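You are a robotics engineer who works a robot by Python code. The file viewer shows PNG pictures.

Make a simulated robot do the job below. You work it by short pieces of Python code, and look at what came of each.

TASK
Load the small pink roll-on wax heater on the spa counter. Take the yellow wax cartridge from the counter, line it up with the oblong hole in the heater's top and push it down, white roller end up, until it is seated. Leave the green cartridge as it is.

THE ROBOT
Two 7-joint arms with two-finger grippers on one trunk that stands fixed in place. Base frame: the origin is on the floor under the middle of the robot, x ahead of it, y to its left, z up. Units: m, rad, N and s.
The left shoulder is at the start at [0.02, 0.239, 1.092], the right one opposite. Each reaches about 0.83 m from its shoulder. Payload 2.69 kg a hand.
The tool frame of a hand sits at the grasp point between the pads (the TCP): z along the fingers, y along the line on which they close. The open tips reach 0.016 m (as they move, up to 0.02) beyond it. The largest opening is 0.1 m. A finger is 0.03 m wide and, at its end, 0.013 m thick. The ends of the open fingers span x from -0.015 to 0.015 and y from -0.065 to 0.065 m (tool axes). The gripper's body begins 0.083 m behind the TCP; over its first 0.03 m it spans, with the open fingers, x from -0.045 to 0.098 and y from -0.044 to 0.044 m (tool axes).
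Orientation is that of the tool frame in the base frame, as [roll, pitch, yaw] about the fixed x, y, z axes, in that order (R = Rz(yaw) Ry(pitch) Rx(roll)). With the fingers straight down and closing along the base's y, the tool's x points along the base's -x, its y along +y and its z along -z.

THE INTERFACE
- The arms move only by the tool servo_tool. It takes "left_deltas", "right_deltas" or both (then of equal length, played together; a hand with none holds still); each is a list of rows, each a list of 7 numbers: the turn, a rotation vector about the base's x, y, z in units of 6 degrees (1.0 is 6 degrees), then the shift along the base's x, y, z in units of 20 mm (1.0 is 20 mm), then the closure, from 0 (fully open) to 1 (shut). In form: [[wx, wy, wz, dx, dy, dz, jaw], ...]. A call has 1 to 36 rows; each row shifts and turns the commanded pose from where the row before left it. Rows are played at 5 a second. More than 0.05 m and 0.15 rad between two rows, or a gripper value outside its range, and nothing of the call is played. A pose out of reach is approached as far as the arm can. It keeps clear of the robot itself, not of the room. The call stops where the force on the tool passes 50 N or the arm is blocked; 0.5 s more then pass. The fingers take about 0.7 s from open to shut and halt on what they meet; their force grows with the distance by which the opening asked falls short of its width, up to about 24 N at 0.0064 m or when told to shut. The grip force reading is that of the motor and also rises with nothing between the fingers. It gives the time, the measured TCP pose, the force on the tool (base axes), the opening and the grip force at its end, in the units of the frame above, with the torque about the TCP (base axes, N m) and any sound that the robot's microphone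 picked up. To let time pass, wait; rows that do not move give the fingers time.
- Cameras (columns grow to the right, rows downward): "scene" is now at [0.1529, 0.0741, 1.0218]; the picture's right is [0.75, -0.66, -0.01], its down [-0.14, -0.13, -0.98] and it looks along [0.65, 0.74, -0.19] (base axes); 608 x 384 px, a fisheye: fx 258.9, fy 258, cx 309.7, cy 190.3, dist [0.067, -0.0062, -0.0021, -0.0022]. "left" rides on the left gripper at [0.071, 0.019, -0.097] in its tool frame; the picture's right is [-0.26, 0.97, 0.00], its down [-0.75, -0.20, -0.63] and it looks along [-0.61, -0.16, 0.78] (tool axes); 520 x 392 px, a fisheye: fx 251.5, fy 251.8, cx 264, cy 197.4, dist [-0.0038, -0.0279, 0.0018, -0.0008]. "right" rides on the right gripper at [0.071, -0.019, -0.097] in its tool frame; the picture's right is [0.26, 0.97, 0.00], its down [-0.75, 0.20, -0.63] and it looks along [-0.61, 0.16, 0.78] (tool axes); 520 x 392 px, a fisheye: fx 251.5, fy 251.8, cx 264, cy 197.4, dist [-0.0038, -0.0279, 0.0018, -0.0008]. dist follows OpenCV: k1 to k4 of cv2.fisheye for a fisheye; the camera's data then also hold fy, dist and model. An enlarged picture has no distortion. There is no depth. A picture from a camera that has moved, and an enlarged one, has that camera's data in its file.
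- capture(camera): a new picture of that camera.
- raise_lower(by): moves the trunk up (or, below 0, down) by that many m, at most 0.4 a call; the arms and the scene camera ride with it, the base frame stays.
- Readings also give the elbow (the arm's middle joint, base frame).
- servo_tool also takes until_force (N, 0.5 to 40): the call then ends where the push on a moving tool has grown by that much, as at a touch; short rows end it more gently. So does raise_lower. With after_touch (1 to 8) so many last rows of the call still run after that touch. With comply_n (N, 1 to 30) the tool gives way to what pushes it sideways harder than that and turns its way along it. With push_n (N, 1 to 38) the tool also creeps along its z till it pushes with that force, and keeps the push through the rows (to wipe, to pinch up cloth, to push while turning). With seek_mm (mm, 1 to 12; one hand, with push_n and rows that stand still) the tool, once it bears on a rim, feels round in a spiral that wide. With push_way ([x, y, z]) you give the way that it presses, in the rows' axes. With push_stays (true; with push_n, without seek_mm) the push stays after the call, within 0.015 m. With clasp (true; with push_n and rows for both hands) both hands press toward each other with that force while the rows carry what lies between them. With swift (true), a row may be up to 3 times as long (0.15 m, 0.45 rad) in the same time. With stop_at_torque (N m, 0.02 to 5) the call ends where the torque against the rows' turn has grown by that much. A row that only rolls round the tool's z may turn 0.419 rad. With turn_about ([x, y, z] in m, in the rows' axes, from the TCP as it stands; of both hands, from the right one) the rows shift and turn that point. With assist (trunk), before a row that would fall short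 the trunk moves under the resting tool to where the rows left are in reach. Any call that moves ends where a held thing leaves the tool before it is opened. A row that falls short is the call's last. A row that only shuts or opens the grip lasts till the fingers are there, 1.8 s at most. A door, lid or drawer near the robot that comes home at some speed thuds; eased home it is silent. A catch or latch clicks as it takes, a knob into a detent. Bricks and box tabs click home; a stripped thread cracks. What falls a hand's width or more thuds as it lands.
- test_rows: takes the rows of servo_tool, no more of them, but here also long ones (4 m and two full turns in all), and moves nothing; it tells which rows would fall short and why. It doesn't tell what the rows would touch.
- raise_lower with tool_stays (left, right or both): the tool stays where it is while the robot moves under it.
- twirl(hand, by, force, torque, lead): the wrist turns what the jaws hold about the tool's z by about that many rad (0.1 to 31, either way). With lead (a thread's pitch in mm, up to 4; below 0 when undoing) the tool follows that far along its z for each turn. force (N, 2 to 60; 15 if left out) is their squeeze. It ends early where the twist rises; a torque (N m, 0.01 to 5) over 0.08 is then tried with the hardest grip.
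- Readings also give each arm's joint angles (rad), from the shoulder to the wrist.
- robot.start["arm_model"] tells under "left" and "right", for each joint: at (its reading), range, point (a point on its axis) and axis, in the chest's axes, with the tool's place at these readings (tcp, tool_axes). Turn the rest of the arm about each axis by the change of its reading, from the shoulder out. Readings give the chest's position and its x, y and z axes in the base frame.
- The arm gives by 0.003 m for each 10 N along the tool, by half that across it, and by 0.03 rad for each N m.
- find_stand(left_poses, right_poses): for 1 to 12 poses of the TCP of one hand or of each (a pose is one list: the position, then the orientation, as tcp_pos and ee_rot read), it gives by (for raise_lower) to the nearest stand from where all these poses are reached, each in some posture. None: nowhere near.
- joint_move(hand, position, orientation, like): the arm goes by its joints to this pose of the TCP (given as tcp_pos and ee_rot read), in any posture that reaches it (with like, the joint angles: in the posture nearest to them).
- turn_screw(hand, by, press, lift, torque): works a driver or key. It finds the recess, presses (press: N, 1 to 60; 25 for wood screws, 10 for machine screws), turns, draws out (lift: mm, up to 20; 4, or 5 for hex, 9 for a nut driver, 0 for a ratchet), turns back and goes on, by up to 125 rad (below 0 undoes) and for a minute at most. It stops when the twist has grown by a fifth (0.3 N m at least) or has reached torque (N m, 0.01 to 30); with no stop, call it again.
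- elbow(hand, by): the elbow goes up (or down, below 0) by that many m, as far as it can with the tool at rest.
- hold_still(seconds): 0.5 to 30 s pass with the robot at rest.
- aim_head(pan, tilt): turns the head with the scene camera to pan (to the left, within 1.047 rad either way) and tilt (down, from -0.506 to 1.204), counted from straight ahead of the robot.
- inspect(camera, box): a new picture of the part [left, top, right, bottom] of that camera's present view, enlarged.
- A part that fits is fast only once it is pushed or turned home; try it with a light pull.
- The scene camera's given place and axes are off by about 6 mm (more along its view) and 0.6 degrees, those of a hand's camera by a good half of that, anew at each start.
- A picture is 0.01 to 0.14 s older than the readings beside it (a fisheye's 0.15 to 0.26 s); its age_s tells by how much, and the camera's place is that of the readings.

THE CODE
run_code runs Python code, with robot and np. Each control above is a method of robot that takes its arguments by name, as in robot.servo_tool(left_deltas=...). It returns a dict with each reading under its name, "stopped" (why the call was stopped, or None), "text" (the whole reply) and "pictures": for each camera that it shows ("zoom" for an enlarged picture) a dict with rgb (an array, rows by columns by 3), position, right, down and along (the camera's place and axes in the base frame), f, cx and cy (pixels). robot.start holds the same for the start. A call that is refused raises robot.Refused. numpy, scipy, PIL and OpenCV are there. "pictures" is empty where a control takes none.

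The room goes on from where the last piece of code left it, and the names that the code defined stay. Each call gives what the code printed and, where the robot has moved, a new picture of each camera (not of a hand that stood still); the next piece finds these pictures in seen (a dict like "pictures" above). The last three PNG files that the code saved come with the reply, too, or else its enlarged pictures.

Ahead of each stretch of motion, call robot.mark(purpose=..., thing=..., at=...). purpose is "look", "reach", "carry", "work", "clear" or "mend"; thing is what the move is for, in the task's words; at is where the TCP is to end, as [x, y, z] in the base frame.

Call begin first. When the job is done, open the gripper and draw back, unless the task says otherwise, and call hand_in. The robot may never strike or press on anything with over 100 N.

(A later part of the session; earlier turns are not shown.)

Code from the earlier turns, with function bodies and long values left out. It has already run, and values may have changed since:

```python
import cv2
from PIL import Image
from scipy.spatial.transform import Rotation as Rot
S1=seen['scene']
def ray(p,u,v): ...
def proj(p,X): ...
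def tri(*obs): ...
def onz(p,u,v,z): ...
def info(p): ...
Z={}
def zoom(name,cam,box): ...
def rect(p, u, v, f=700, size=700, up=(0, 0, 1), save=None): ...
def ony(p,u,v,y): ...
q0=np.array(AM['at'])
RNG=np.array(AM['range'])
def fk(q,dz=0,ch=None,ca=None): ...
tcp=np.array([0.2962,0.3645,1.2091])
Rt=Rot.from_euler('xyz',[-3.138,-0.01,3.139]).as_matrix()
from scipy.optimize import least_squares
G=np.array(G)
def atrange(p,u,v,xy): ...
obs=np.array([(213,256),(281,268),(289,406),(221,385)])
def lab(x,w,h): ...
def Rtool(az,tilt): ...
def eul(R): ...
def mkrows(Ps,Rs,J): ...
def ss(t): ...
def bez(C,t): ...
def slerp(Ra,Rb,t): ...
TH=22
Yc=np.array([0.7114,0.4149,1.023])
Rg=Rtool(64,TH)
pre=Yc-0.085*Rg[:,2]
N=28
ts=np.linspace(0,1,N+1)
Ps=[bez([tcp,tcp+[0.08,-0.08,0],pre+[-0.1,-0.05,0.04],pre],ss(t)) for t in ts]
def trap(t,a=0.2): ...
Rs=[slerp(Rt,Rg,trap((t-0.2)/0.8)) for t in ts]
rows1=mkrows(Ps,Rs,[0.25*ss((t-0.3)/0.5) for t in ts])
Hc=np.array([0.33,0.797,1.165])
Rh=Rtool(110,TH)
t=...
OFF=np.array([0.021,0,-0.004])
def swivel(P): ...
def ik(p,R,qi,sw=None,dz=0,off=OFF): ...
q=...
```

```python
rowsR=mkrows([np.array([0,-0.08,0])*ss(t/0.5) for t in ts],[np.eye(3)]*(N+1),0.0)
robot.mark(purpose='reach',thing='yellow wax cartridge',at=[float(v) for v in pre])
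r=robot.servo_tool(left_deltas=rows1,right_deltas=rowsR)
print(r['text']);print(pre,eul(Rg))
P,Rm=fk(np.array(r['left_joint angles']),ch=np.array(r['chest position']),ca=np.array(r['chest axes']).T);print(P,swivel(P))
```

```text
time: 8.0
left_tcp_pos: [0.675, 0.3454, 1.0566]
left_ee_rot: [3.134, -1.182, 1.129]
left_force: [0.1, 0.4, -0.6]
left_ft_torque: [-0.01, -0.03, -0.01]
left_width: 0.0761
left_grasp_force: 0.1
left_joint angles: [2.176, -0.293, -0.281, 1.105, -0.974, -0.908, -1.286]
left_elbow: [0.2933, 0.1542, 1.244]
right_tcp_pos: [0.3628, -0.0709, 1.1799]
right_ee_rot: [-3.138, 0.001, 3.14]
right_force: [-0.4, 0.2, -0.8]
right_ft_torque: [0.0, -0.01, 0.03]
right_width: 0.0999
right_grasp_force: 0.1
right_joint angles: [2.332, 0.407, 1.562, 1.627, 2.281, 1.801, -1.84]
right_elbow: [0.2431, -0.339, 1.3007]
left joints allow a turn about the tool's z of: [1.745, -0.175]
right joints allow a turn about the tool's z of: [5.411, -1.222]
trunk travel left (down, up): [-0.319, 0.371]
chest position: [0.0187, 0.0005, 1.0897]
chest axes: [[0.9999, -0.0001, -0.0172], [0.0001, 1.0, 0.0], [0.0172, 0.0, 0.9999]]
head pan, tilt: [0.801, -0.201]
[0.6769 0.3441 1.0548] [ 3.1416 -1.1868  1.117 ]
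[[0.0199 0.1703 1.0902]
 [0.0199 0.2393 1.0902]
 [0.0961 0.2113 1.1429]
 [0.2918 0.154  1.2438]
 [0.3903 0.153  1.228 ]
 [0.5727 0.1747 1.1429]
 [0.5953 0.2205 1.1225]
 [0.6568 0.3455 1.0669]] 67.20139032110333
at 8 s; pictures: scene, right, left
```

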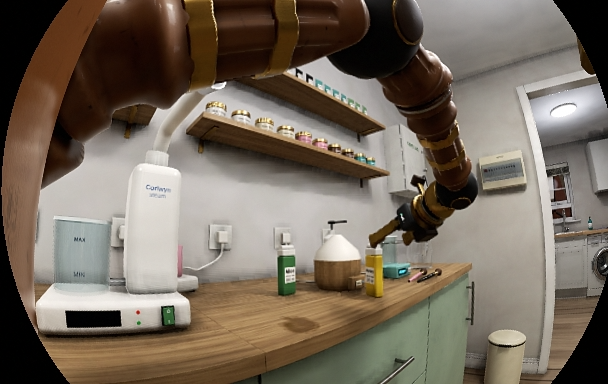

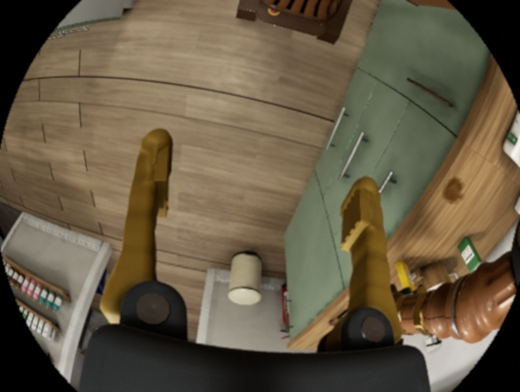

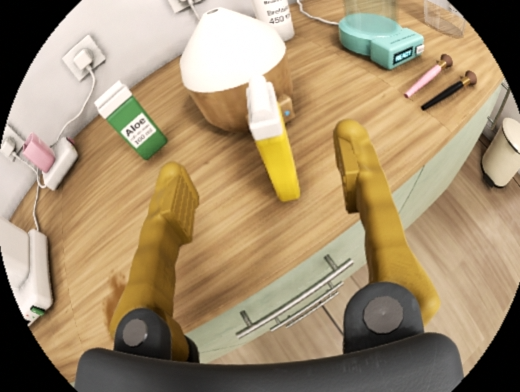

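```python
st2=r;L2=seen['left'];S2=seen['scene']
print(info(zoom('ly','left',[205,65,345,210])))
print(info(zoom('lh','left',[15,120,85,195])))
print(info(zoom('sy2','scene',[355,180,470,305])))
```

```text
{'position': array([0.6642, 0.2802, 1.1601]), 'right': array([ 0.8273, -0.5091, -0.2378]), 'down': array([-0.5578, -0.6926, -0.4574]), 'along': array([ 0.0681,  0.511 , -0.8569]), 'f': np.float64(787.3), 'cx': np.float64(217.8), 'cy': np.float64(478.9), 'age_s': np.float64(0.214)}
{'position': array([0.6642, 0.2802, 1.1601]), 'right': array([ 0.8273, -0.5091, -0.2378]), 'down': array([-0.5578, -0.6926, -0.4574]), 'along': array([ 0.0681,  0.511 , -0.8569]), 'f': np.float64(566.2), 'cx': np.float64(1014.6), 'cy': np.float64(420.7), 'age_s': np.float64(0.214)}
{'position': array([0.1501, 0.0638, 1.0574]), 'right': array([ 0.7184, -0.6956, -0.0124]), 'down': array([ 0.1215,  0.143 , -0.9822]), 'along': array([0.685 , 0.7041, 0.1872]), 'f': np.float64(1058.8), 'cx': np.float64(-179.9), 'cy': np.float64(47.2), 'age_s': np.float64(0.195)}
at 8 s; pictures: 030_zoom.png, 031_zoom.png, 032_zoom.png
```

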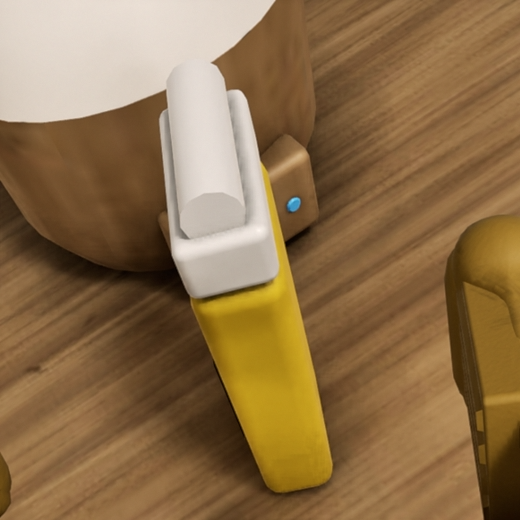

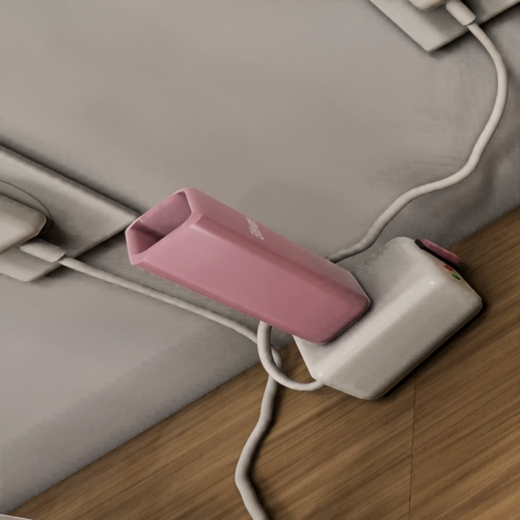

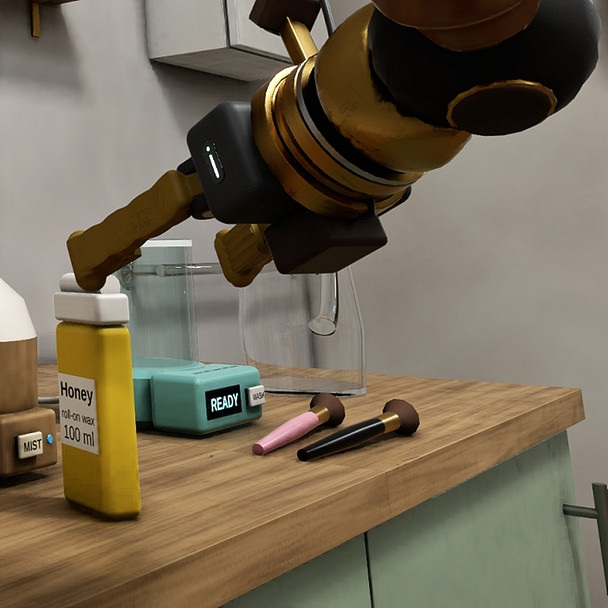

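```python
from scipy.spatial import ConvexHull
_s=np.array([[np.cos(a)*np.cos(b),np.sin(a)*np.cos(b),np.sin(b)] for a in np.linspace(0,2*np.pi,24,endpoint=False) for b in np.linspace(-np.pi/2,np.pi/2,13)])
def rbox(w,t,z0,z1,r):
    c=np.array([[sx*(w/2-r),sy*(t/2-r),z] for sx in(-1,1) for sy in(-1,1) for z in (z0+r,z1-r)])
    return (c[:,None]+r*_s[None]).reshape(-1,3)
def cart(W=0.05,T=0.024,H=0.104,C=0.018,rr=0.0075,zr=0.1255,L=0.044):
    a=np.linspace(0,2*np.pi,30)
    return [rbox(W,T,0,H,0.005),rbox(W,T,H,H+C,0.003),np.array([[s*L/2,rr*np.cos(t),zr+rr*np.sin(t)] for s in(-1,1) for t in a])]
def hull(p,X):
    u=proj(p,X);h=ConvexHull(u);return u[h.vertices],h.equations
def sd(p,X,pts):
    _,E=hull(p,X);return (np.array(pts,float)@E[:,:2].T+E[:,2]).max(1)
def Rz(a): return Rot.from_euler('z',a,degrees=True).as_matrix()
def over(p,parts,pos,R,fn,sc=2):
    im=cv2.resize(p['rgb'],None,fx=sc,fy=sc,interpolation=cv2.INTER_CUBIC)
    for X in parts:
        h,_=hull(p,X@R.T+pos);cv2.polylines(im,[((h+.5)*sc*16).astype(np.int32)],True,(0,0,255),1,cv2.LINE_AA,4)
    Image.fromarray(im).save(fn)
print('blue led',tri((Z['ly'],294,204),(Z['y1'],198,376)))
print('roller end',tri((Z['ly'],213,216),(Z['y1'],309,96)))
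print('roller top near/far',onz(Z['ly'],211,193,1.043),onz(Z['ly'],195,61,1.043))
bodyp=[(205,338),(235,414),(260,473),(300,490),(332,465),(314,372),(292,275),(272,195)]
capp=[(160,125),(166,200),(172,255),(278,265),(266,190),(250,115)]
rolp=[(167,95),(173,160),(180,215),(245,212),(236,150),(226,90),(196,61)]
def f(x):
    pos=np.array([x[0],x[1],x[2]]);R=Rz(x[3]);B=cart(T=x[4])
    return np.r_[sd(Z['ly'],B[0]@R.T+pos,bodyp),sd(Z['ly'],B[1]@R.T+pos,capp),sd(Z['ly'],B[2]@R.T+pos,rolp),(x[2]-0.91)*500]
s=least_squares(f,[0.7114,0.4149,0.91,64,0.024],x_scale=[.001,.001,.001,1,.001]);print(s.x,s.fun.round(1))
over(Z['ly'],cart(T=s.x[4]),s.x[:3],Rz(s.x[3]),'a.png')
over(Z['y1'],cart(T=s.x[4]),s.x[:3],Rz(s.x[3]),'b.png',1)
print('pink near right top',tri((Z['lh'],196,222),(Z['h1'],326,110)),'bottom',tri((Z['lh'],322,344),(Z['rr2'],311,318)))
```

```text
blue led (array([0.7721, 0.4942, 0.935 ]), [0.004696798549497665, 0.0046967985494977445])
roller end (array([0.7084, 0.4034, 1.0379]), [0.004814557026797225, 0.004814557026797018])
roller top near/far [0.709  0.4106 1.043 ] [0.7298 0.4525 1.043 ]
[ 0.7152  0.4244  0.9159 63.5952  0.023 ] [ 0.5  1.7  1.   1.4  2.5  1.6  2.4  1.2 -0.6 -0.6 -1.9 -1.8 -0.9 -2.2
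 -0.6 -0.8 -2.9 -2.1 -1.7 -2.6  1.8  2.9]
pink near right top (array([0.3586, 0.7697, 1.0403]), [0.0039514228355398496, 0.003951422835539732]) bottom (array([0.3529, 0.7198, 0.9784]), [0.001078141747984555, 0.001078141747984438])
at 8 s; pictures: a.png, b.png
```

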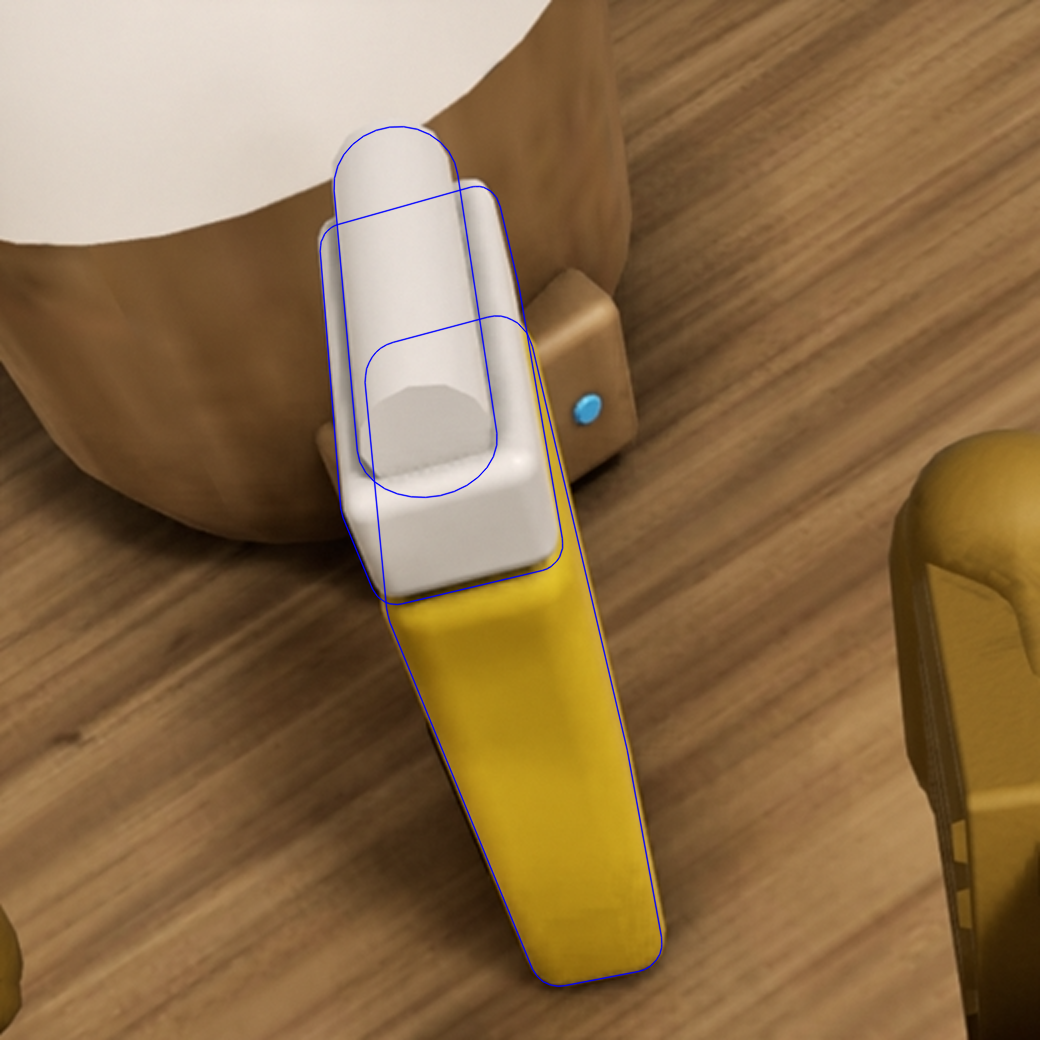

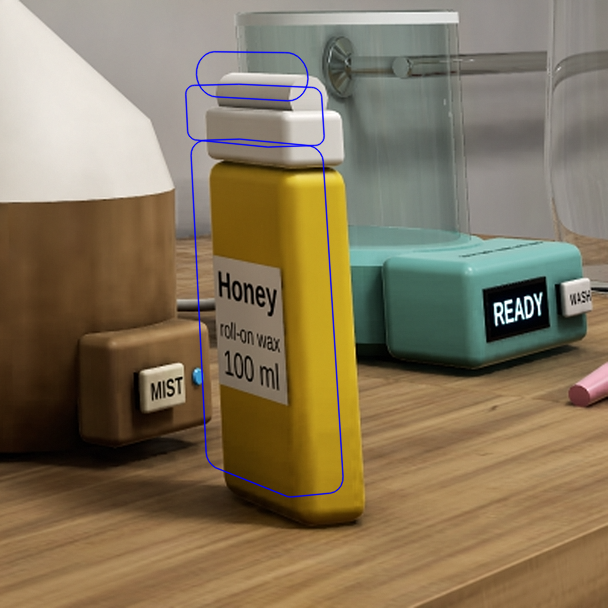

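```python
def pose(r): return np.array(r['left_tcp_pos']),Rot.from_euler('xyz',r['left_ee_rot']).as_matrix()
p2,R2=pose(st2)
def fing(w): return [np.array([[x,s*y,z] for x in(-.015,.015) for y in(w/2,w/2+.013) for z in(-.02,.018)]) for s in(-1,1)]
over(Z['sy2'],fing(0.076),p2,R2,'a.png',2)
zoom('lf','left',[130,100,410,300])
over(Z['lf'],fing(0.076),p2,R2,'b.png',2)
```

```text
at 8 s; pictures: a.png, b.png
```

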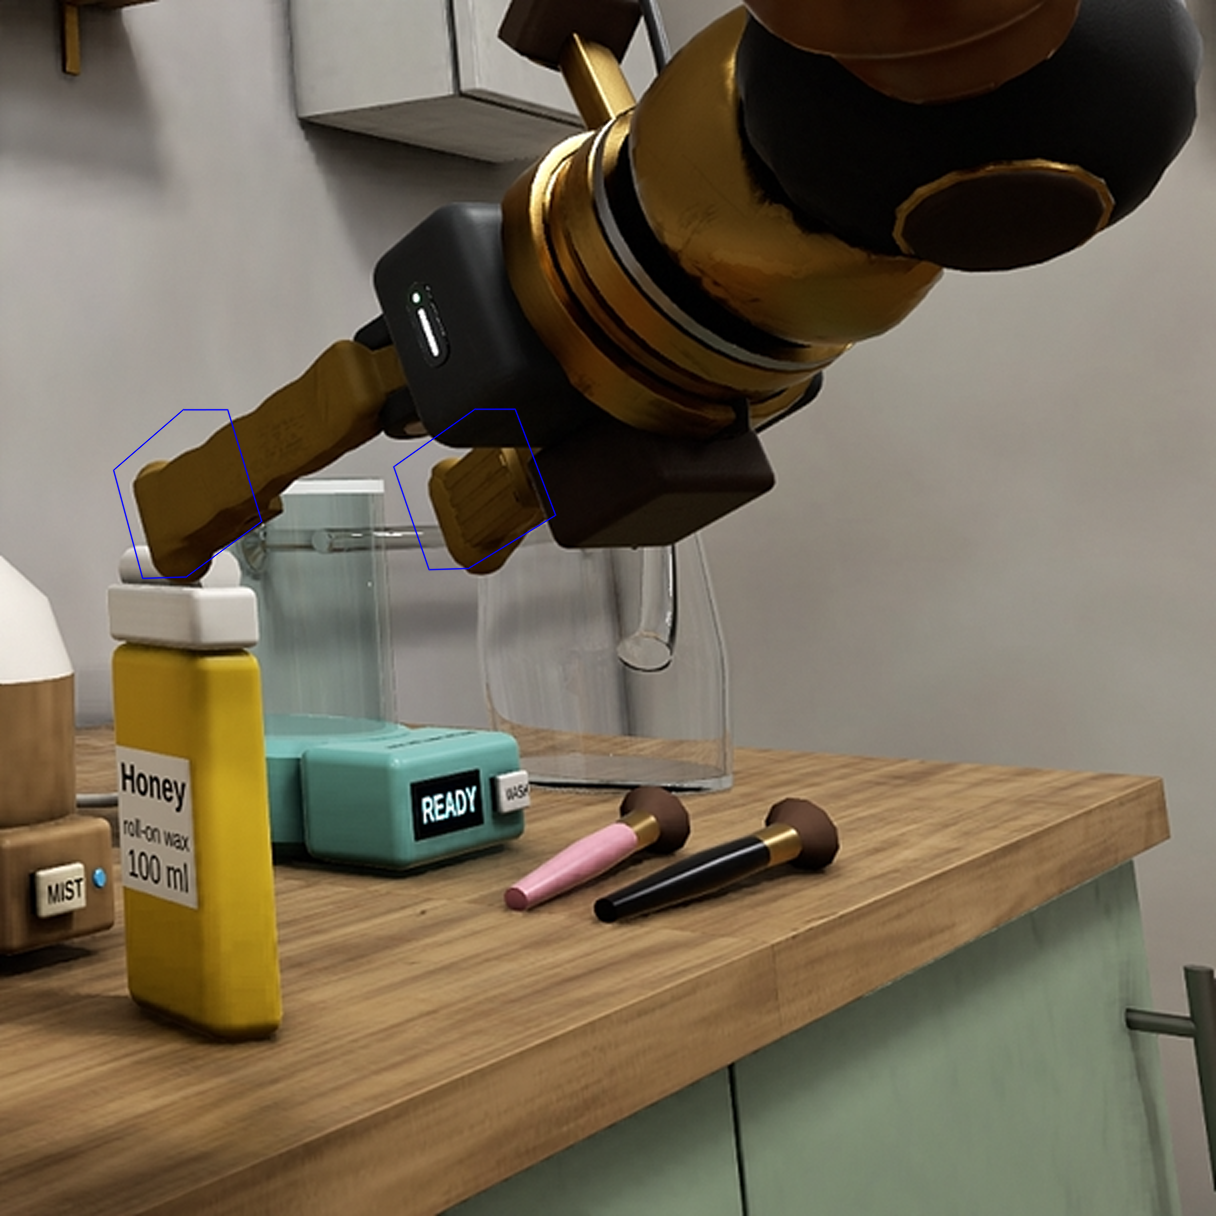

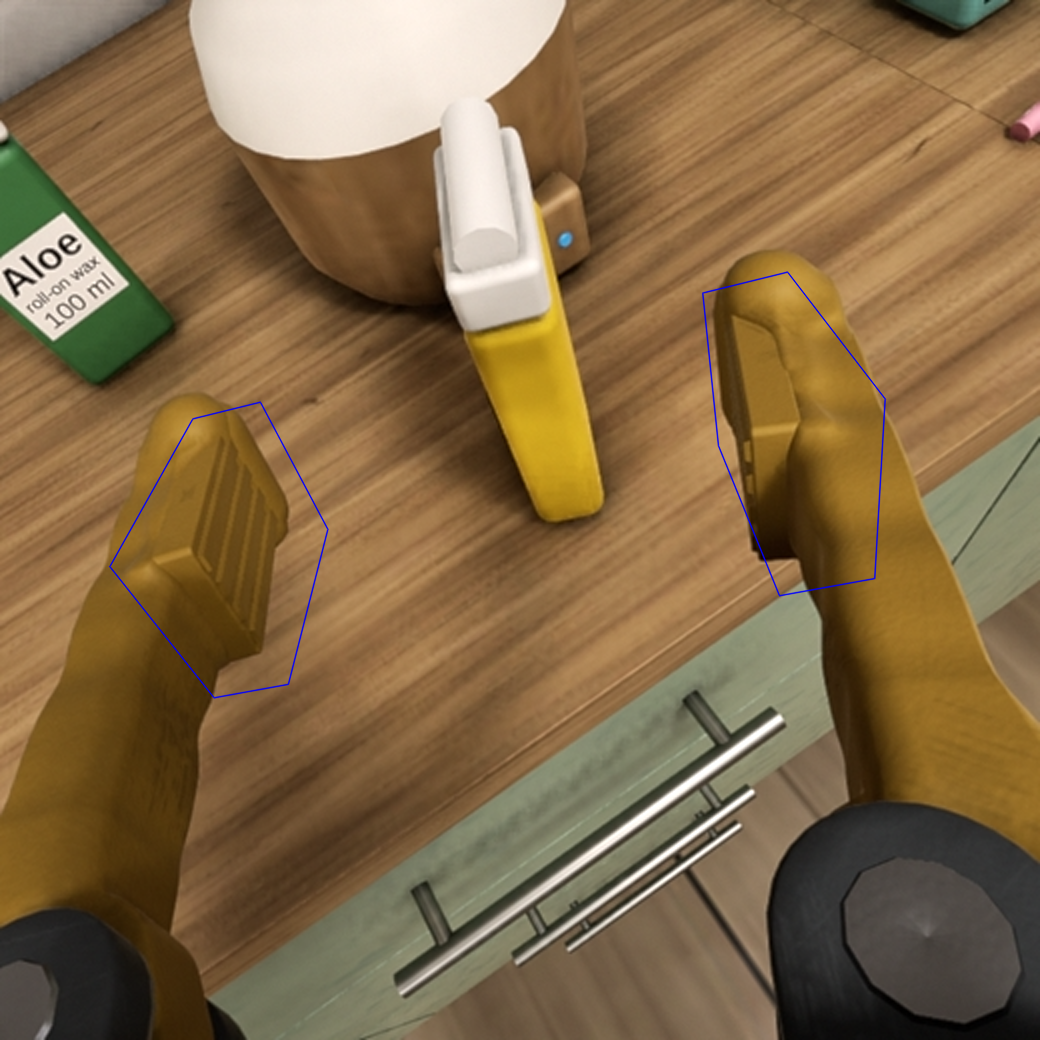

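```python
Yc=np.array([0.7135,0.4205,1.026]);Rg=Rtool(63.7,TH)
ts=np.linspace(0,1,9)
robot.mark(purpose='reach',thing='yellow wax cartridge',at=[float(v) for v in Yc])
r=robot.servo_tool(left_deltas=mkrows([p2+(Yc-p2)*ss(t) for t in ts],[slerp(R2,Rg,ss(t)) for t in ts],0.25))
def show(r):
    print('stopped',r['stopped'])
    print('\n'.join(l for l in r['text'].split('\n') if not l.startswith('right')))
    P,Rm=fk(np.array(r['left_joint angles']),ch=np.array(r['chest position']),ca=np.array(r['chest axes']).T);print('swivel',swivel(P),'wrist',P[5])
show(r);st3=r;print(eul(Rg))
zoom('ly3','left',[140,110,400,330]);zoom('sy3','scene',[345,215,430,305])
```

```text
stopped None
time: 10.1
left_tcp_pos: [0.7149, 0.4202, 1.0264]
left_ee_rot: [-3.129, -1.185, 1.105]
left_force: [1.1, 0.1, -0.6]
left_ft_torque: [0.01, 0.01, 0.02]
left_width: 0.0761
left_grasp_force: 0.2
left_joint angles: [1.979, -0.115, -0.33, 0.819, -1.0, -0.874, -1.393]
left_elbow: [0.3233, 0.2119, 1.1921]
left joints allow a turn about the tool's z of: [1.571, -4.712]
trunk travel left (down, up): [-0.319, 0.371]
chest position: [0.0189, 0.0005, 1.0897]
chest axes: [[0.9998, -0.0001, -0.0174], [0.0001, 1.0, 0.0], [0.0174, 0.0, 0.9998]]
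head pan, tilt: [0.801, -0.201]
swivel 70.08950463342612 wrist [0.612  0.2493 1.1124]
[ 3.1416 -1.1868  1.1118]
at 10 s; pictures: scene, left, 035_zoom.png, 036_zoom.png
```

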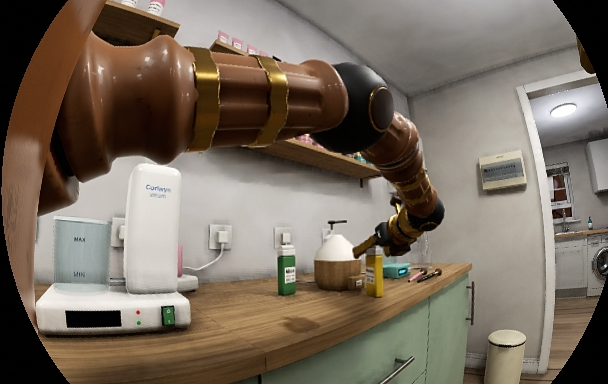

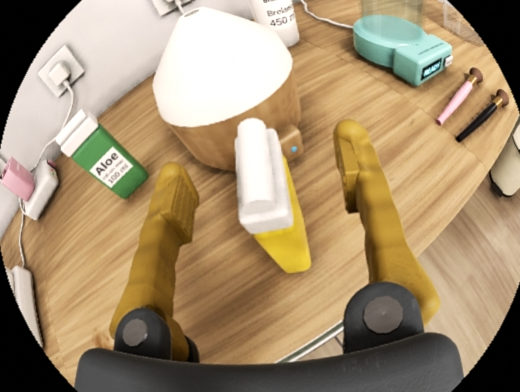

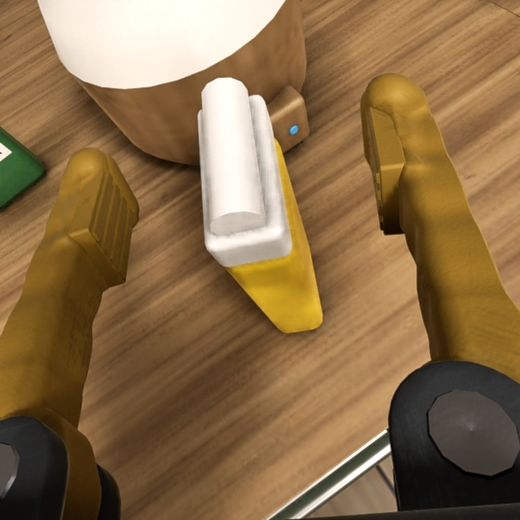

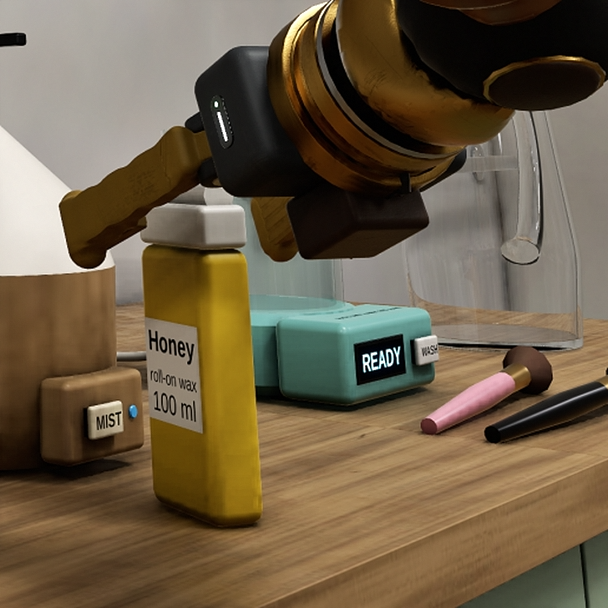

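```python
zoom('lh3','left',[0,145,65,225])
r=robot.servo_tool(left_deltas=[[0,0,0,0,0,0,0.62],[0,0,0,0,0,0,0.76],[0,0,0,0,0,0,1.0]])
show(r);st4=r
zoom('ly4','left',[190,105,350,290]);zoom('sy4','scene',[345,235,405,305])
```

```text
stopped None
time: 11.7
left_tcp_pos: [0.7156, 0.4203, 1.0259]
left_ee_rot: [-3.129, -1.185, 1.099]
left_force: [-0.3, -0.6, 1.2]
left_mean force: [0.17, -0.26, 0.09]
left_ft_torque: [-0.07, 0.06, 0.01]
left_width: 0.024
left_grasp_force: 23.8
left_joint angles: [1.983, -0.117, -0.332, 0.826, -1.004, -0.866, -1.391]
left_elbow: [0.3268, 0.2066, 1.1947]
left joints allow a turn about the tool's z of: [1.571, -4.712]
trunk travel left (down, up): [-0.319, 0.371]
chest position: [0.0189, 0.0005, 1.0897]
chest axes: [[0.9998, 0.0, -0.0174], [0.0, 1.0, 0.0], [0.0174, 0.0, 0.9998]]
head pan, tilt: [0.801, -0.201]
swivel 69.94590551355438 wrist [0.6112 0.2494 1.113 ]
at 12 s; pictures: scene, left, 038_zoom.png, 040_zoom.png, 041_zoom.png
```

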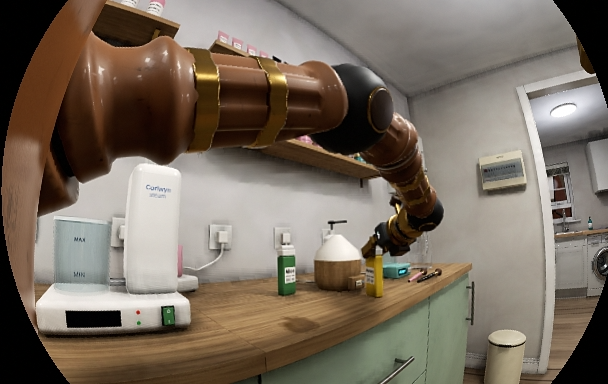

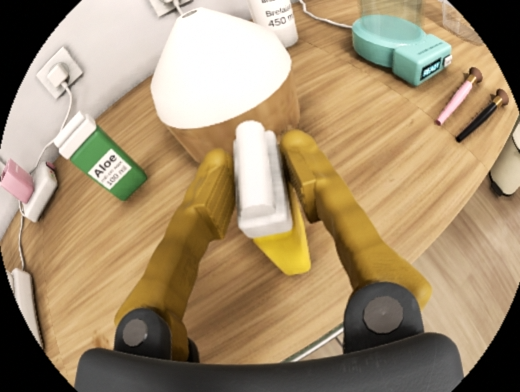

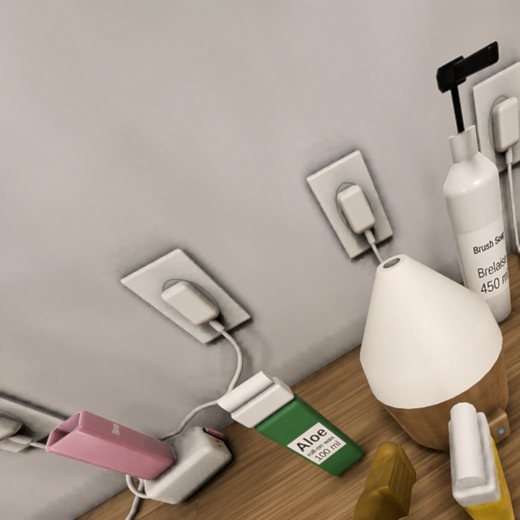

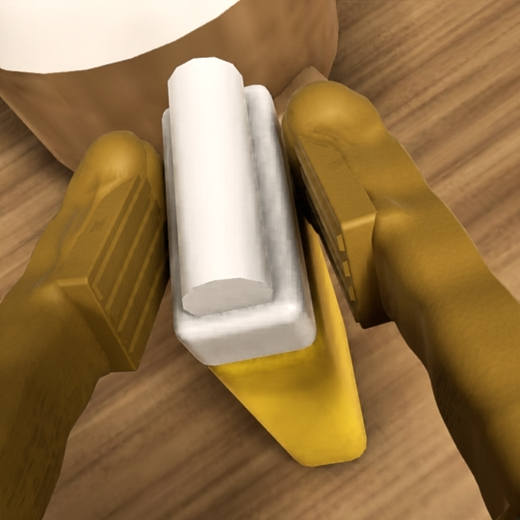

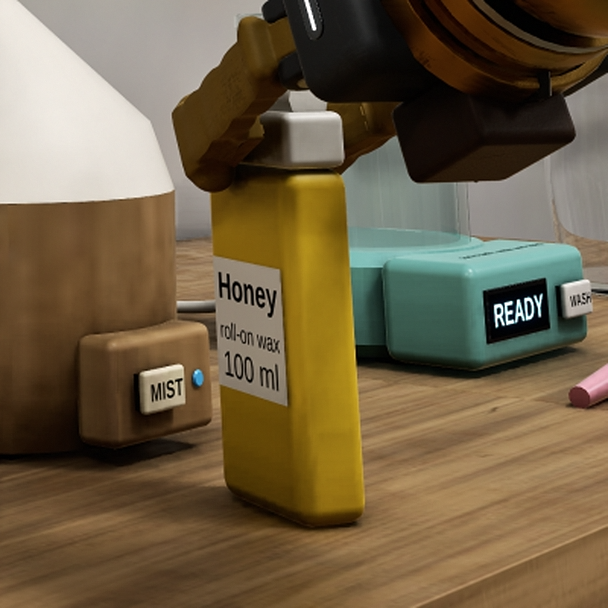

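```python
p4,R4=pose(st4)
up=np.array([0.655,0.43,1.18])
ts=np.linspace(0,1,11)
robot.mark(purpose='carry',thing='yellow wax cartridge',at=[0.33,0.797,1.165])
r=robot.servo_tool(left_deltas=mkrows([bez([p4,p4+[0,0,0.09],up],ss(t)) for t in ts],[Rz(8*ss((t-0.3)/0.7))@R4 for t in ts],1.0))
show(r);st5=r
zoom('ly5','left',[190,105,350,290])
q5=np.array(r['left_joint angles']);p5,R5=pose(r)
P,Rm=fk(q5);off=p5-P[7];print('off',off,Rot.from_matrix(R5@Rm.T).as_rotvec())
mid=np.array([0.485,0.60,1.18]);Rmid=Rz(95-63.7)@R4
qm=ik(mid,Rmid,q5,0,off=off);print(qm)
for t in np.linspace(0,1,6):
    P,Rm=fk(q5+(qm-q5)*t);print((P[7]+off).round(3),P[3].round(3),(Rm@R4.T@[0,0,1]).round(3))
```

```text
stopped None
time: 14.3
left_tcp_pos: [0.6547, 0.4283, 1.1799]
left_ee_rot: [-3.134, -1.185, 1.238]
left_force: [-0.3, 0.0, -1.3]
left_ft_torque: [-0.02, 0.03, -0.03]
left_width: 0.024
left_grasp_force: 24.0
left_joint angles: [2.307, -0.124, -0.302, 0.937, -0.913, -1.054, -1.592]
left_elbow: [0.2775, 0.2073, 1.2866]
left joints allow a turn about the tool's z of: [1.396, -3.84]
trunk travel left (down, up): [-0.319, 0.371]
chest position: [0.0189, 0.0005, 1.0897]
chest axes: [[0.9998, 0.0, -0.0174], [0.0, 1.0, 0.0], [0.0174, 0.0, 0.9998]]
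head pan, tilt: [0.801, -0.201]
swivel 71.67336802160601 wrist [0.5726 0.2489 1.2663]
off [ 0.0208  0.0003 -0.0113] [-0.0005  0.0162 -0.002 ]
[ 1.8602 -0.2996 -1.6942  1.3386  0.6156 -0.857  -2.3817]
[0.655 0.428 1.18 ] [0.277 0.207 1.286] [-0.018  0.     1.   ]
[0.614 0.486 1.125] [0.291 0.203 1.265] [0.142 0.047 0.989]
[0.568 0.535 1.101] [0.302 0.198 1.244] [0.207 0.1   0.973]
[0.527 0.571 1.104] [0.311 0.191 1.224] [0.189 0.122 0.974]
[0.499 0.594 1.132] [0.318 0.182 1.205] [0.113 0.091 0.99 ]
[0.485 0.6   1.18 ] [0.322 0.171 1.185] [-0. -0.  1.]
at 14 s; pictures: scene, left, 044_zoom.png
```

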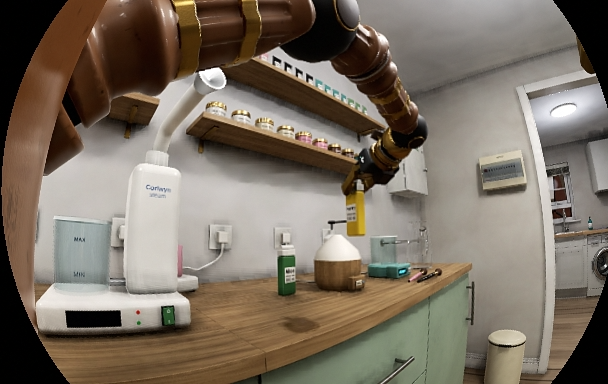

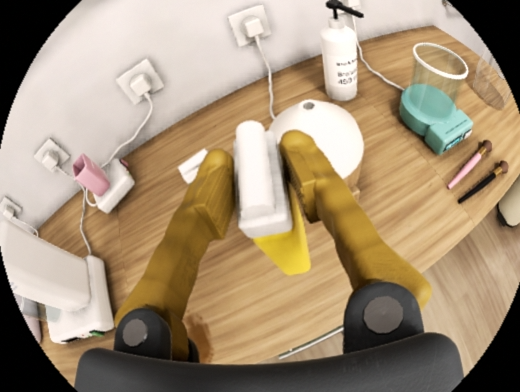

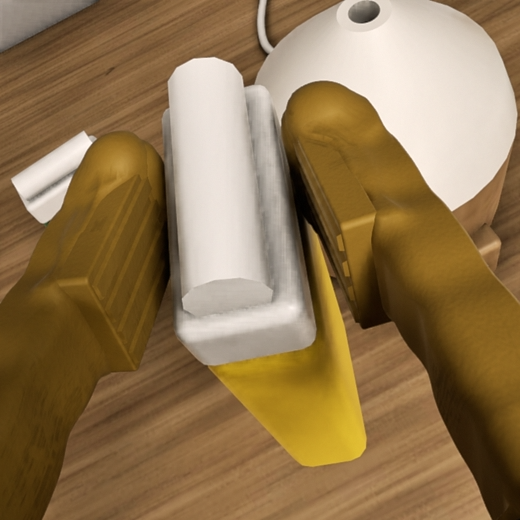

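```python
zoom('lh5','left',[62,143,142,220])
mid=np.array([0.535,0.545,1.18]);Rmid=Rz(88-63.7)@R4
ts=np.linspace(0,1,10)
r=robot.servo_tool(left_deltas=mkrows([p5+(mid-p5)*ss(t) for t in ts],[slerp(R5,Rmid,ss(t)) for t in ts],1.0))
show(r)
if r['stopped'] is None:
    r=robot.elbow(hand='left',by=float(1.175-r['left_elbow'][2]));show(r)
st6=r
```

```text
stopped None
time: 16.8
left_tcp_pos: [0.5343, 0.5457, 1.1803]
left_ee_rot: [-3.126, -1.188, 1.525]
left_force: [0.0, 0.7, -1.1]
left_ft_torque: [0.02, 0.02, 0.03]
left_width: 0.024
left_grasp_force: 23.9
left_joint angles: [2.478, -0.045, -0.461, 1.297, -0.977, -1.016, -1.422]
left_elbow: [0.2393, 0.2353, 1.3303]
left joints allow a turn about the tool's z of: [1.571, -3.491]
trunk travel left (down, up): [-0.319, 0.371]
chest position: [0.0189, 0.0006, 1.0902]
chest axes: [[0.9998, 0.0, -0.0175], [0.0, 1.0, -0.0001], [0.0175, 0.0001, 0.9998]]
head pan, tilt: [0.801, -0.201]
swivel 71.11771991238246 wrist [0.5067 0.3568 1.2649]
stopped None
time: 19.6
left_tcp_pos: [0.5347, 0.545, 1.181]
left_ee_rot: [-3.124, -1.189, 1.522]
left_force: [0.7, -0.5, -1.4]
left_ft_torque: [0.0, 0.02, 0.02]
left_width: 0.024
left_grasp_force: 24.0
left_joint angles: [2.002, 0.838, 1.419, 1.297, -2.602, -2.051, -1.641]
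left_elbow: [0.2365, 0.4578, 1.185]
left hand out of reach, approached as far as the arm can: row 1
the left forearm leant on something, up to 22 N
trunk travel left (down, up): [-0.319, 0.371]
chest position: [0.0187, -0.0002, 1.0905]
chest axes: [[0.9998, -0.0001, -0.0175], [0.0001, 1.0, -0.0002], [0.0175, 0.0002, 0.9998]]
head pan, tilt: [0.801, -0.201]
swivel 178.55968246683818 wrist [0.5072 0.3555 1.2638]
at 20 s; pictures: scene, left, 046_zoom.png
```

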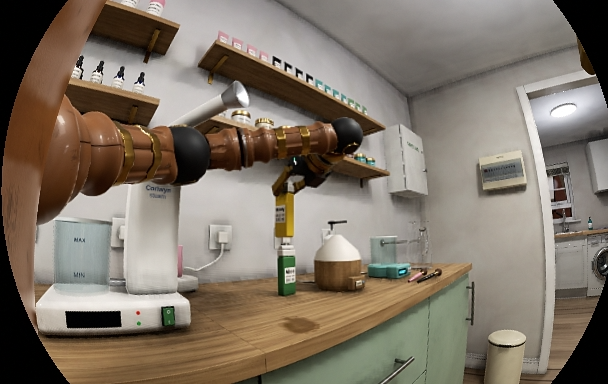

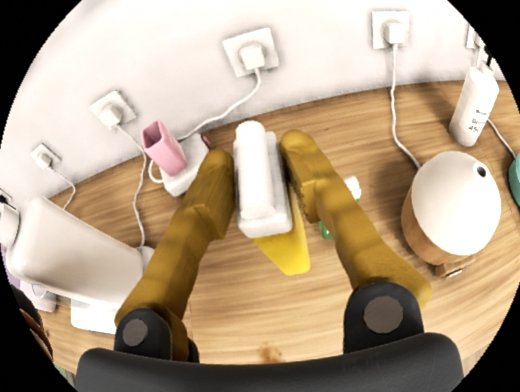

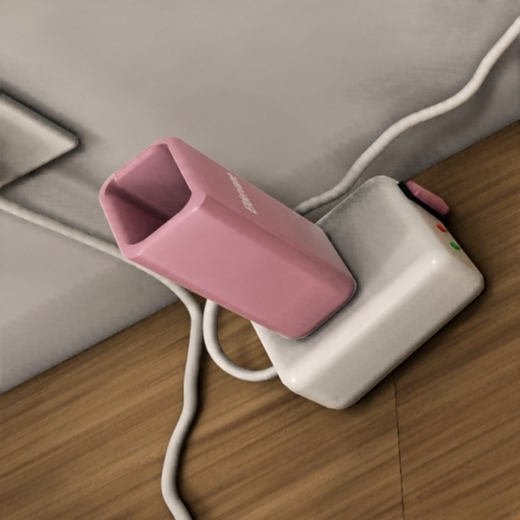

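```python
S6=seen['scene'];L6=seen['left']
zoom('m1','scene',[120,60,290,220]);zoom('m2','scene',[30,180,210,345])
R6=robot.capture(camera='right')['pictures']['right']
zoom('m3','left',[10,190,160,345])
```

```text
at 20 s; pictures: 050_zoom.png, 051_zoom.png, 053_zoom.png
```

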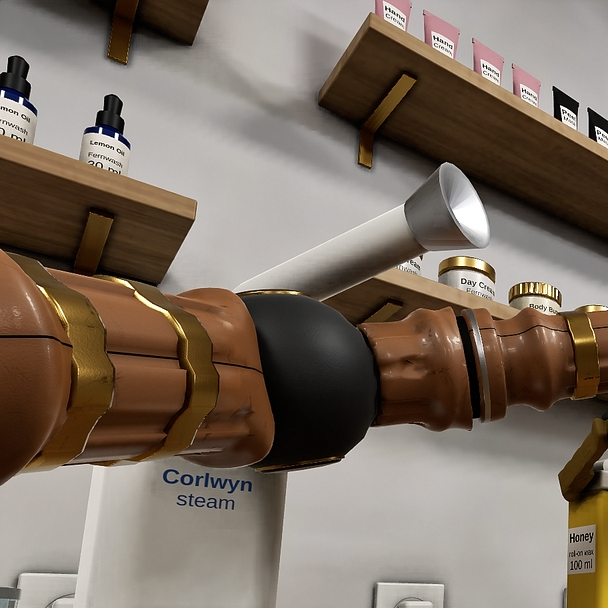

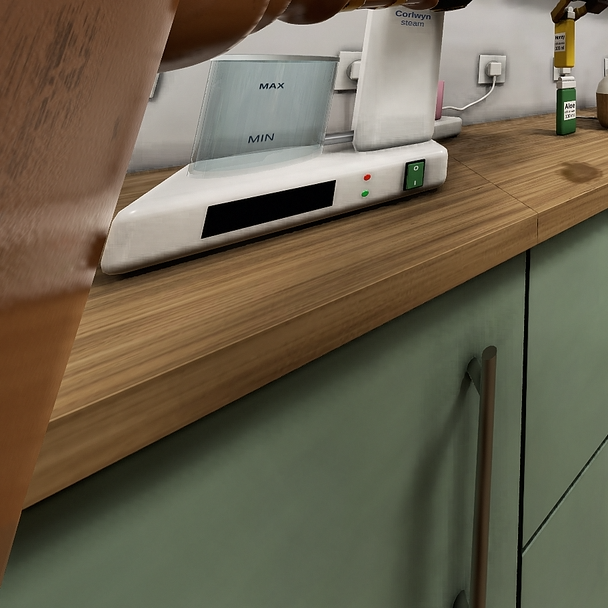

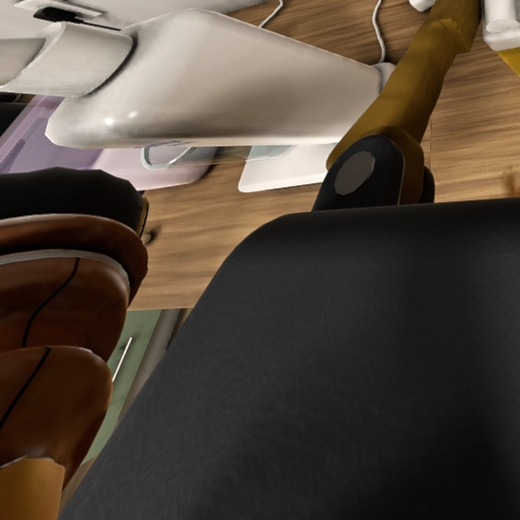

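```python
a=np.concatenate([S1['rgb'][190:345,25:215],S6['rgb'][190:345,25:215]],0)
Image.fromarray(cv2.resize(a,None,fx=3.5,fy=3.5,interpolation=cv2.INTER_CUBIC)).save('a.png')
zoom('m4','left',[0,185,40,260]);Image.fromarray(Z['m4']['rgb']).save('b.png');print(info(Z['m4']))
zoom('m5','scene',[150,230,220,310]);Image.fromarray(np.concatenate([Z['h1']['rgb'],Z['m5']['rgb']],1)).save('c.png')
print('collar',tri((Z['st'],338,478),(Z['m3'],80,58)))
for z in (1.27,1.28,1.29,1.30,1.31,1.32):
    print(z,onz(Z['noz'],336,320,z),onz(Z['m1'],465,205,z))
```

```text
{'position': array([0.5524, 0.4821, 1.2822]), 'right': array([ 0.9609, -0.1311, -0.2441]), 'down': array([-0.2336, -0.857 , -0.4593]), 'along': array([-0.149 ,  0.4985, -0.8541]), 'f': np.float64(232.6), 'cx': np.float64(498.5), 'cy': np.float64(21.1), 'age_s': np.float64(0.211)}
collar (array([0.2395, 0.5735, 1.2032]), [0.002450172146987762, 0.0024501721469870233])
1.27 [0.2292 0.3541 1.27  ] [0.3094 0.3714 1.27  ]
1.28 [0.2329 0.3678 1.28  ] [0.3169 0.3859 1.28  ]
1.29 [0.2366 0.3815 1.29  ] [0.3244 0.4004 1.29  ]
1.3 [0.2404 0.3951 1.3   ] [0.3319 0.4149 1.3   ]
1.31 [0.2441 0.4088 1.31  ] [0.3394 0.4294 1.31  ]
1.32 [0.2478 0.4225 1.32  ] [0.3469 0.4439 1.32  ]
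at 20 s; pictures: a.png, b.png, c.png
```

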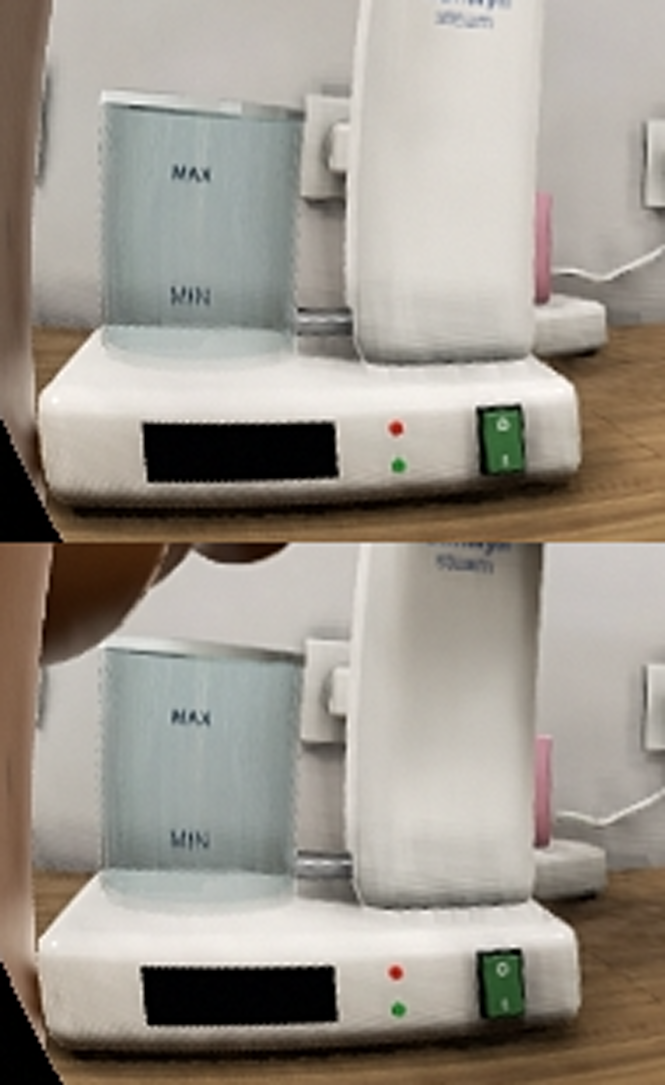

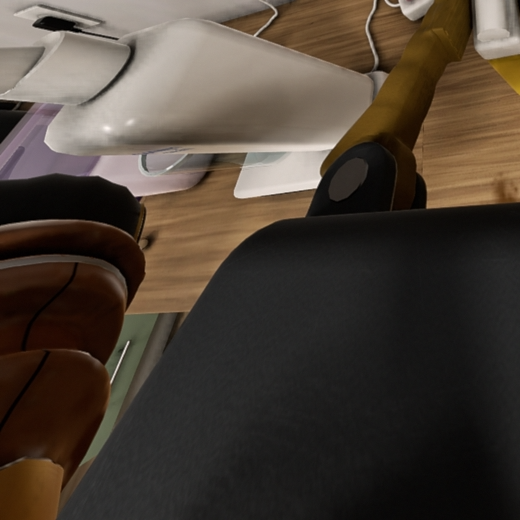

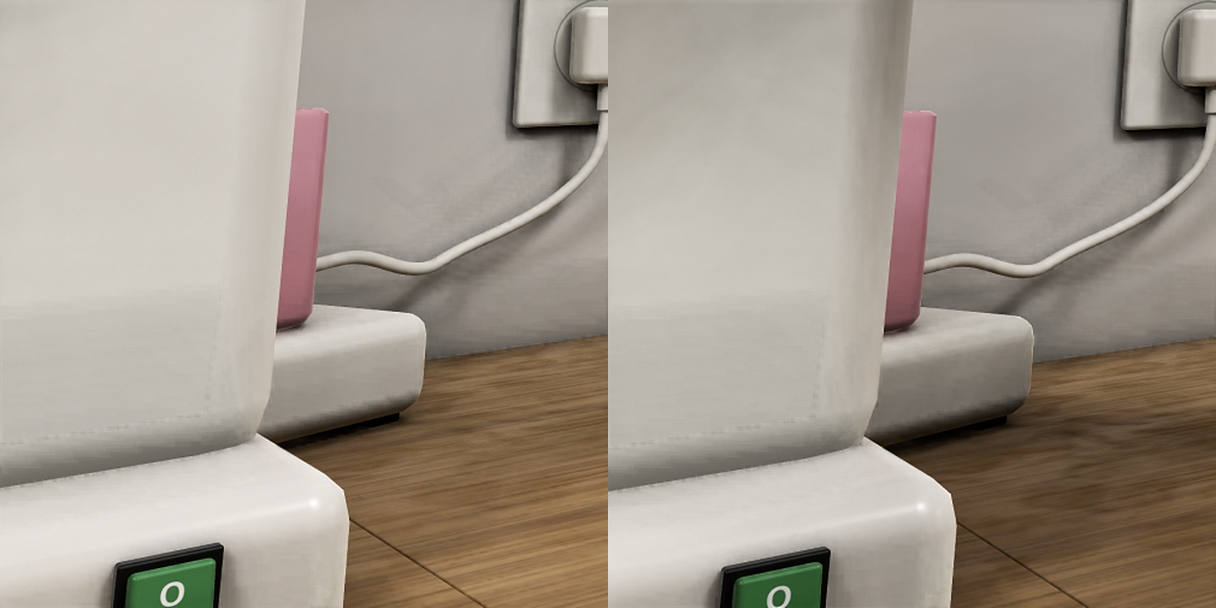

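```python
Ry=Rot.from_rotvec([0,0.0172,0]).as_matrix()
_fk=fk
def fk2(q,dz=0):
    P,R=_fk(q,dz);return P@Ry.T,Ry@R
for s_ in (st2,st4,st5,st6):
    P,R=fk2(np.array(s_['left_joint angles']));p,Rr=pose(s_);print(p-P[7],Rot.from_matrix(Rr@R.T).as_rotvec())
def ik2(p,R,qi,sw=None,dz=0):
    def f(q):
        P,Rm=fk2(q,dz)
        r=[*(P[7]-p)*100,*Rot.from_matrix(Rm@R.T).as_rotvec()*20,*(q-qi)*0.05]
        if sw is not None: r.append(((swivel(P)-sw+180)%360-180)*0.05)
        return r
    lo,hi=RNG[:,0]-.045,RNG[:,1]+.045
    return least_squares(f,np.clip(qi,lo+1e-3,hi-1e-3),bounds=(lo,hi)).x
q6=np.array(st6['left_joint angles']);p6,Rr6=pose(st6)
COL=np.array([0.24,0.57]);NOZ=np.array([0.334,0.418,1.302])
def armpts(P):
    A=[(P[1]+(P[3]-P[1])*t,0.05) for t in np.linspace(0,1,14)]+[(P[3],0.055)]+[(P[3]+(P[5]-P[3])*t,0.042) for t in np.linspace(0,1,14)]+[(P[5]+(P[7]-P[5])*t,0.045) for t in np.linspace(0,.55,5)]
    return np.array([a for a,b in A]),np.array([b for a,b in A])
def clear(q,dz=0,noz=None):
    noz=NOZ if noz is None else noz
    P,_=fk2(q,dz);X,rad=armpts(P)
    b=np.array([*COL,1.235]);T=np.array([b+(noz-b)*t for t in np.linspace(0,.95,12)]);tr=np.r_[[0.02]*10,0.025,0.029]
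    dn=(np.linalg.norm(X[:,None]-T[None],axis=2)-rad[:,None]-tr[None]).min()
    d=np.maximum(np.abs(X-[0.243,0.57,1.05])-[0.04,0.04,0.135],0)
    return round(dn,3),round((np.linalg.norm(d,axis=1)-rad).min(),3)
im=Z['m1']['rgb'].copy();P,_=fk2(q6);X,rad=armpts(P)
for x,rr in list(zip(X,rad))[6:26:2]:
    h,_=hull(Z['m1'],x+rr*_s);cv2.polylines(im,[h.astype(np.int32)],True,(0,255,0),1)
Image.fromarray(im).save('a.png')
print('now',clear(q6))
def line(q,dz=0):
    P,R=fk2(q,dz);return f"tcp {P[7].round(3)} el {P[3].round(3)} sw {swivel(P):.0f} q {q.round(2)} clr {[float(c) for c in clear(q,dz)]}"
out=np.array([0.70,0.335,1.18]);Rout=Rz(56-63.7)@R4
q=q6.copy()
for t in np.linspace(0,1,6):
    q=ik2(p6+(out-p6)*t,slerp(Rr6,Rout,t),q);print(line(q))
for sw in (165,150,135,120,105,90,70,50):
    q=ik2(out,Rout,q,sw);print(line(q))
```

```text
[-0.0001  0.001   0.0003] [-0.0014 -0.0001  0.0022]
[ 0.0008  0.0016 -0.001 ] [-0.0032  0.0015  0.0027]
[ 0.0004  0.0003 -0.0003] [-0.0005 -0.001  -0.002 ]
[-0.0002 -0.0003  0.002 ] [-0.0009  0.0006  0.0017]
now (np.float64(0.022), np.float64(0.017))
tcp [0.535 0.545 1.181] el [0.258 0.458 1.183] sw 178 q [ 2.01  0.83  1.42  1.29 -2.6  -2.05 -1.64] clr [0.021, 0.017]
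tcp [0.568 0.503 1.181] el [0.277 0.436 1.186] sw 177 q [ 1.99  0.75  1.44  1.27 -2.58 -2.01 -1.65] clr [0.026, 0.039]
tcp [0.601 0.461 1.181] el [0.295 0.411 1.189] sw 176 q [ 1.97  0.65  1.45  1.22 -2.56 -1.94 -1.66] clr [0.031, 0.065]
tcp [0.634 0.419 1.18 ] el [0.311 0.383 1.19 ] sw 175 q [ 1.95  0.55  1.47  1.15 -2.55 -1.86 -1.68] clr [0.034, 0.095]
tcp [0.667 0.377 1.18 ] el [0.325 0.351 1.19 ] sw 174 q [ 1.93  0.45  1.48  1.05 -2.54 -1.77 -1.72] clr [0.048, 0.129]
tcp [0.7   0.335 1.18 ] el [0.338 0.315 1.189] sw 174 q [ 1.91  0.33  1.49  0.91 -2.54 -1.65 -1.77] clr [0.072, 0.167]
tcp [0.7   0.335 1.18 ] el [0.332 0.313 1.205] sw 165 q [ 1.98  0.32  1.33  0.91 -2.39 -1.6  -1.71] clr [0.063, 0.169]
tcp [0.7   0.335 1.18 ] el [0.324 0.303 1.23 ] sw 150 q [ 2.09  0.28  1.06  0.91 -2.16 -1.51 -1.64] clr [0.057, 0.18]
tcp [0.7   0.335 1.18 ] el [0.315 0.286 1.252] sw 135 q [ 2.18  0.21  0.8   0.91 -1.93 -1.41 -1.58] clr [0.064, 0.2]
tcp [0.7   0.335 1.18 ] el [0.308 0.264 1.269] sw 120 q [ 2.25  0.13  0.55  0.91 -1.71 -1.29 -1.55] clr [0.082, 0.225]
tcp [0.7   0.335 1.18 ] el [0.302 0.238 1.279] sw 105 q [ 2.3   0.03  0.31  0.91 -1.48 -1.17 -1.55] clr [0.107, 0.243]
tcp [0.7   0.335 1.18 ] el [0.298 0.21  1.283] sw 90 q [ 2.32 -0.08  0.07  0.91 -1.23 -1.06 -1.58] clr [0.134, 0.258]
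tcp [0.7   0.335 1.18 ] el [0.296 0.173 1.276] sw 70 q [ 2.3  -0.23 -0.25  0.91 -0.87 -0.92 -1.67] clr [0.172, 0.273]
tcp [0.7   0.335 1.18 ] el [0.297 0.139 1.258] sw 50 q [ 2.24 -0.36 -0.58  0.91 -0.45 -0.82 -1.84] clr [0.207, 0.281]
at 20 s; pictures: a.png
```

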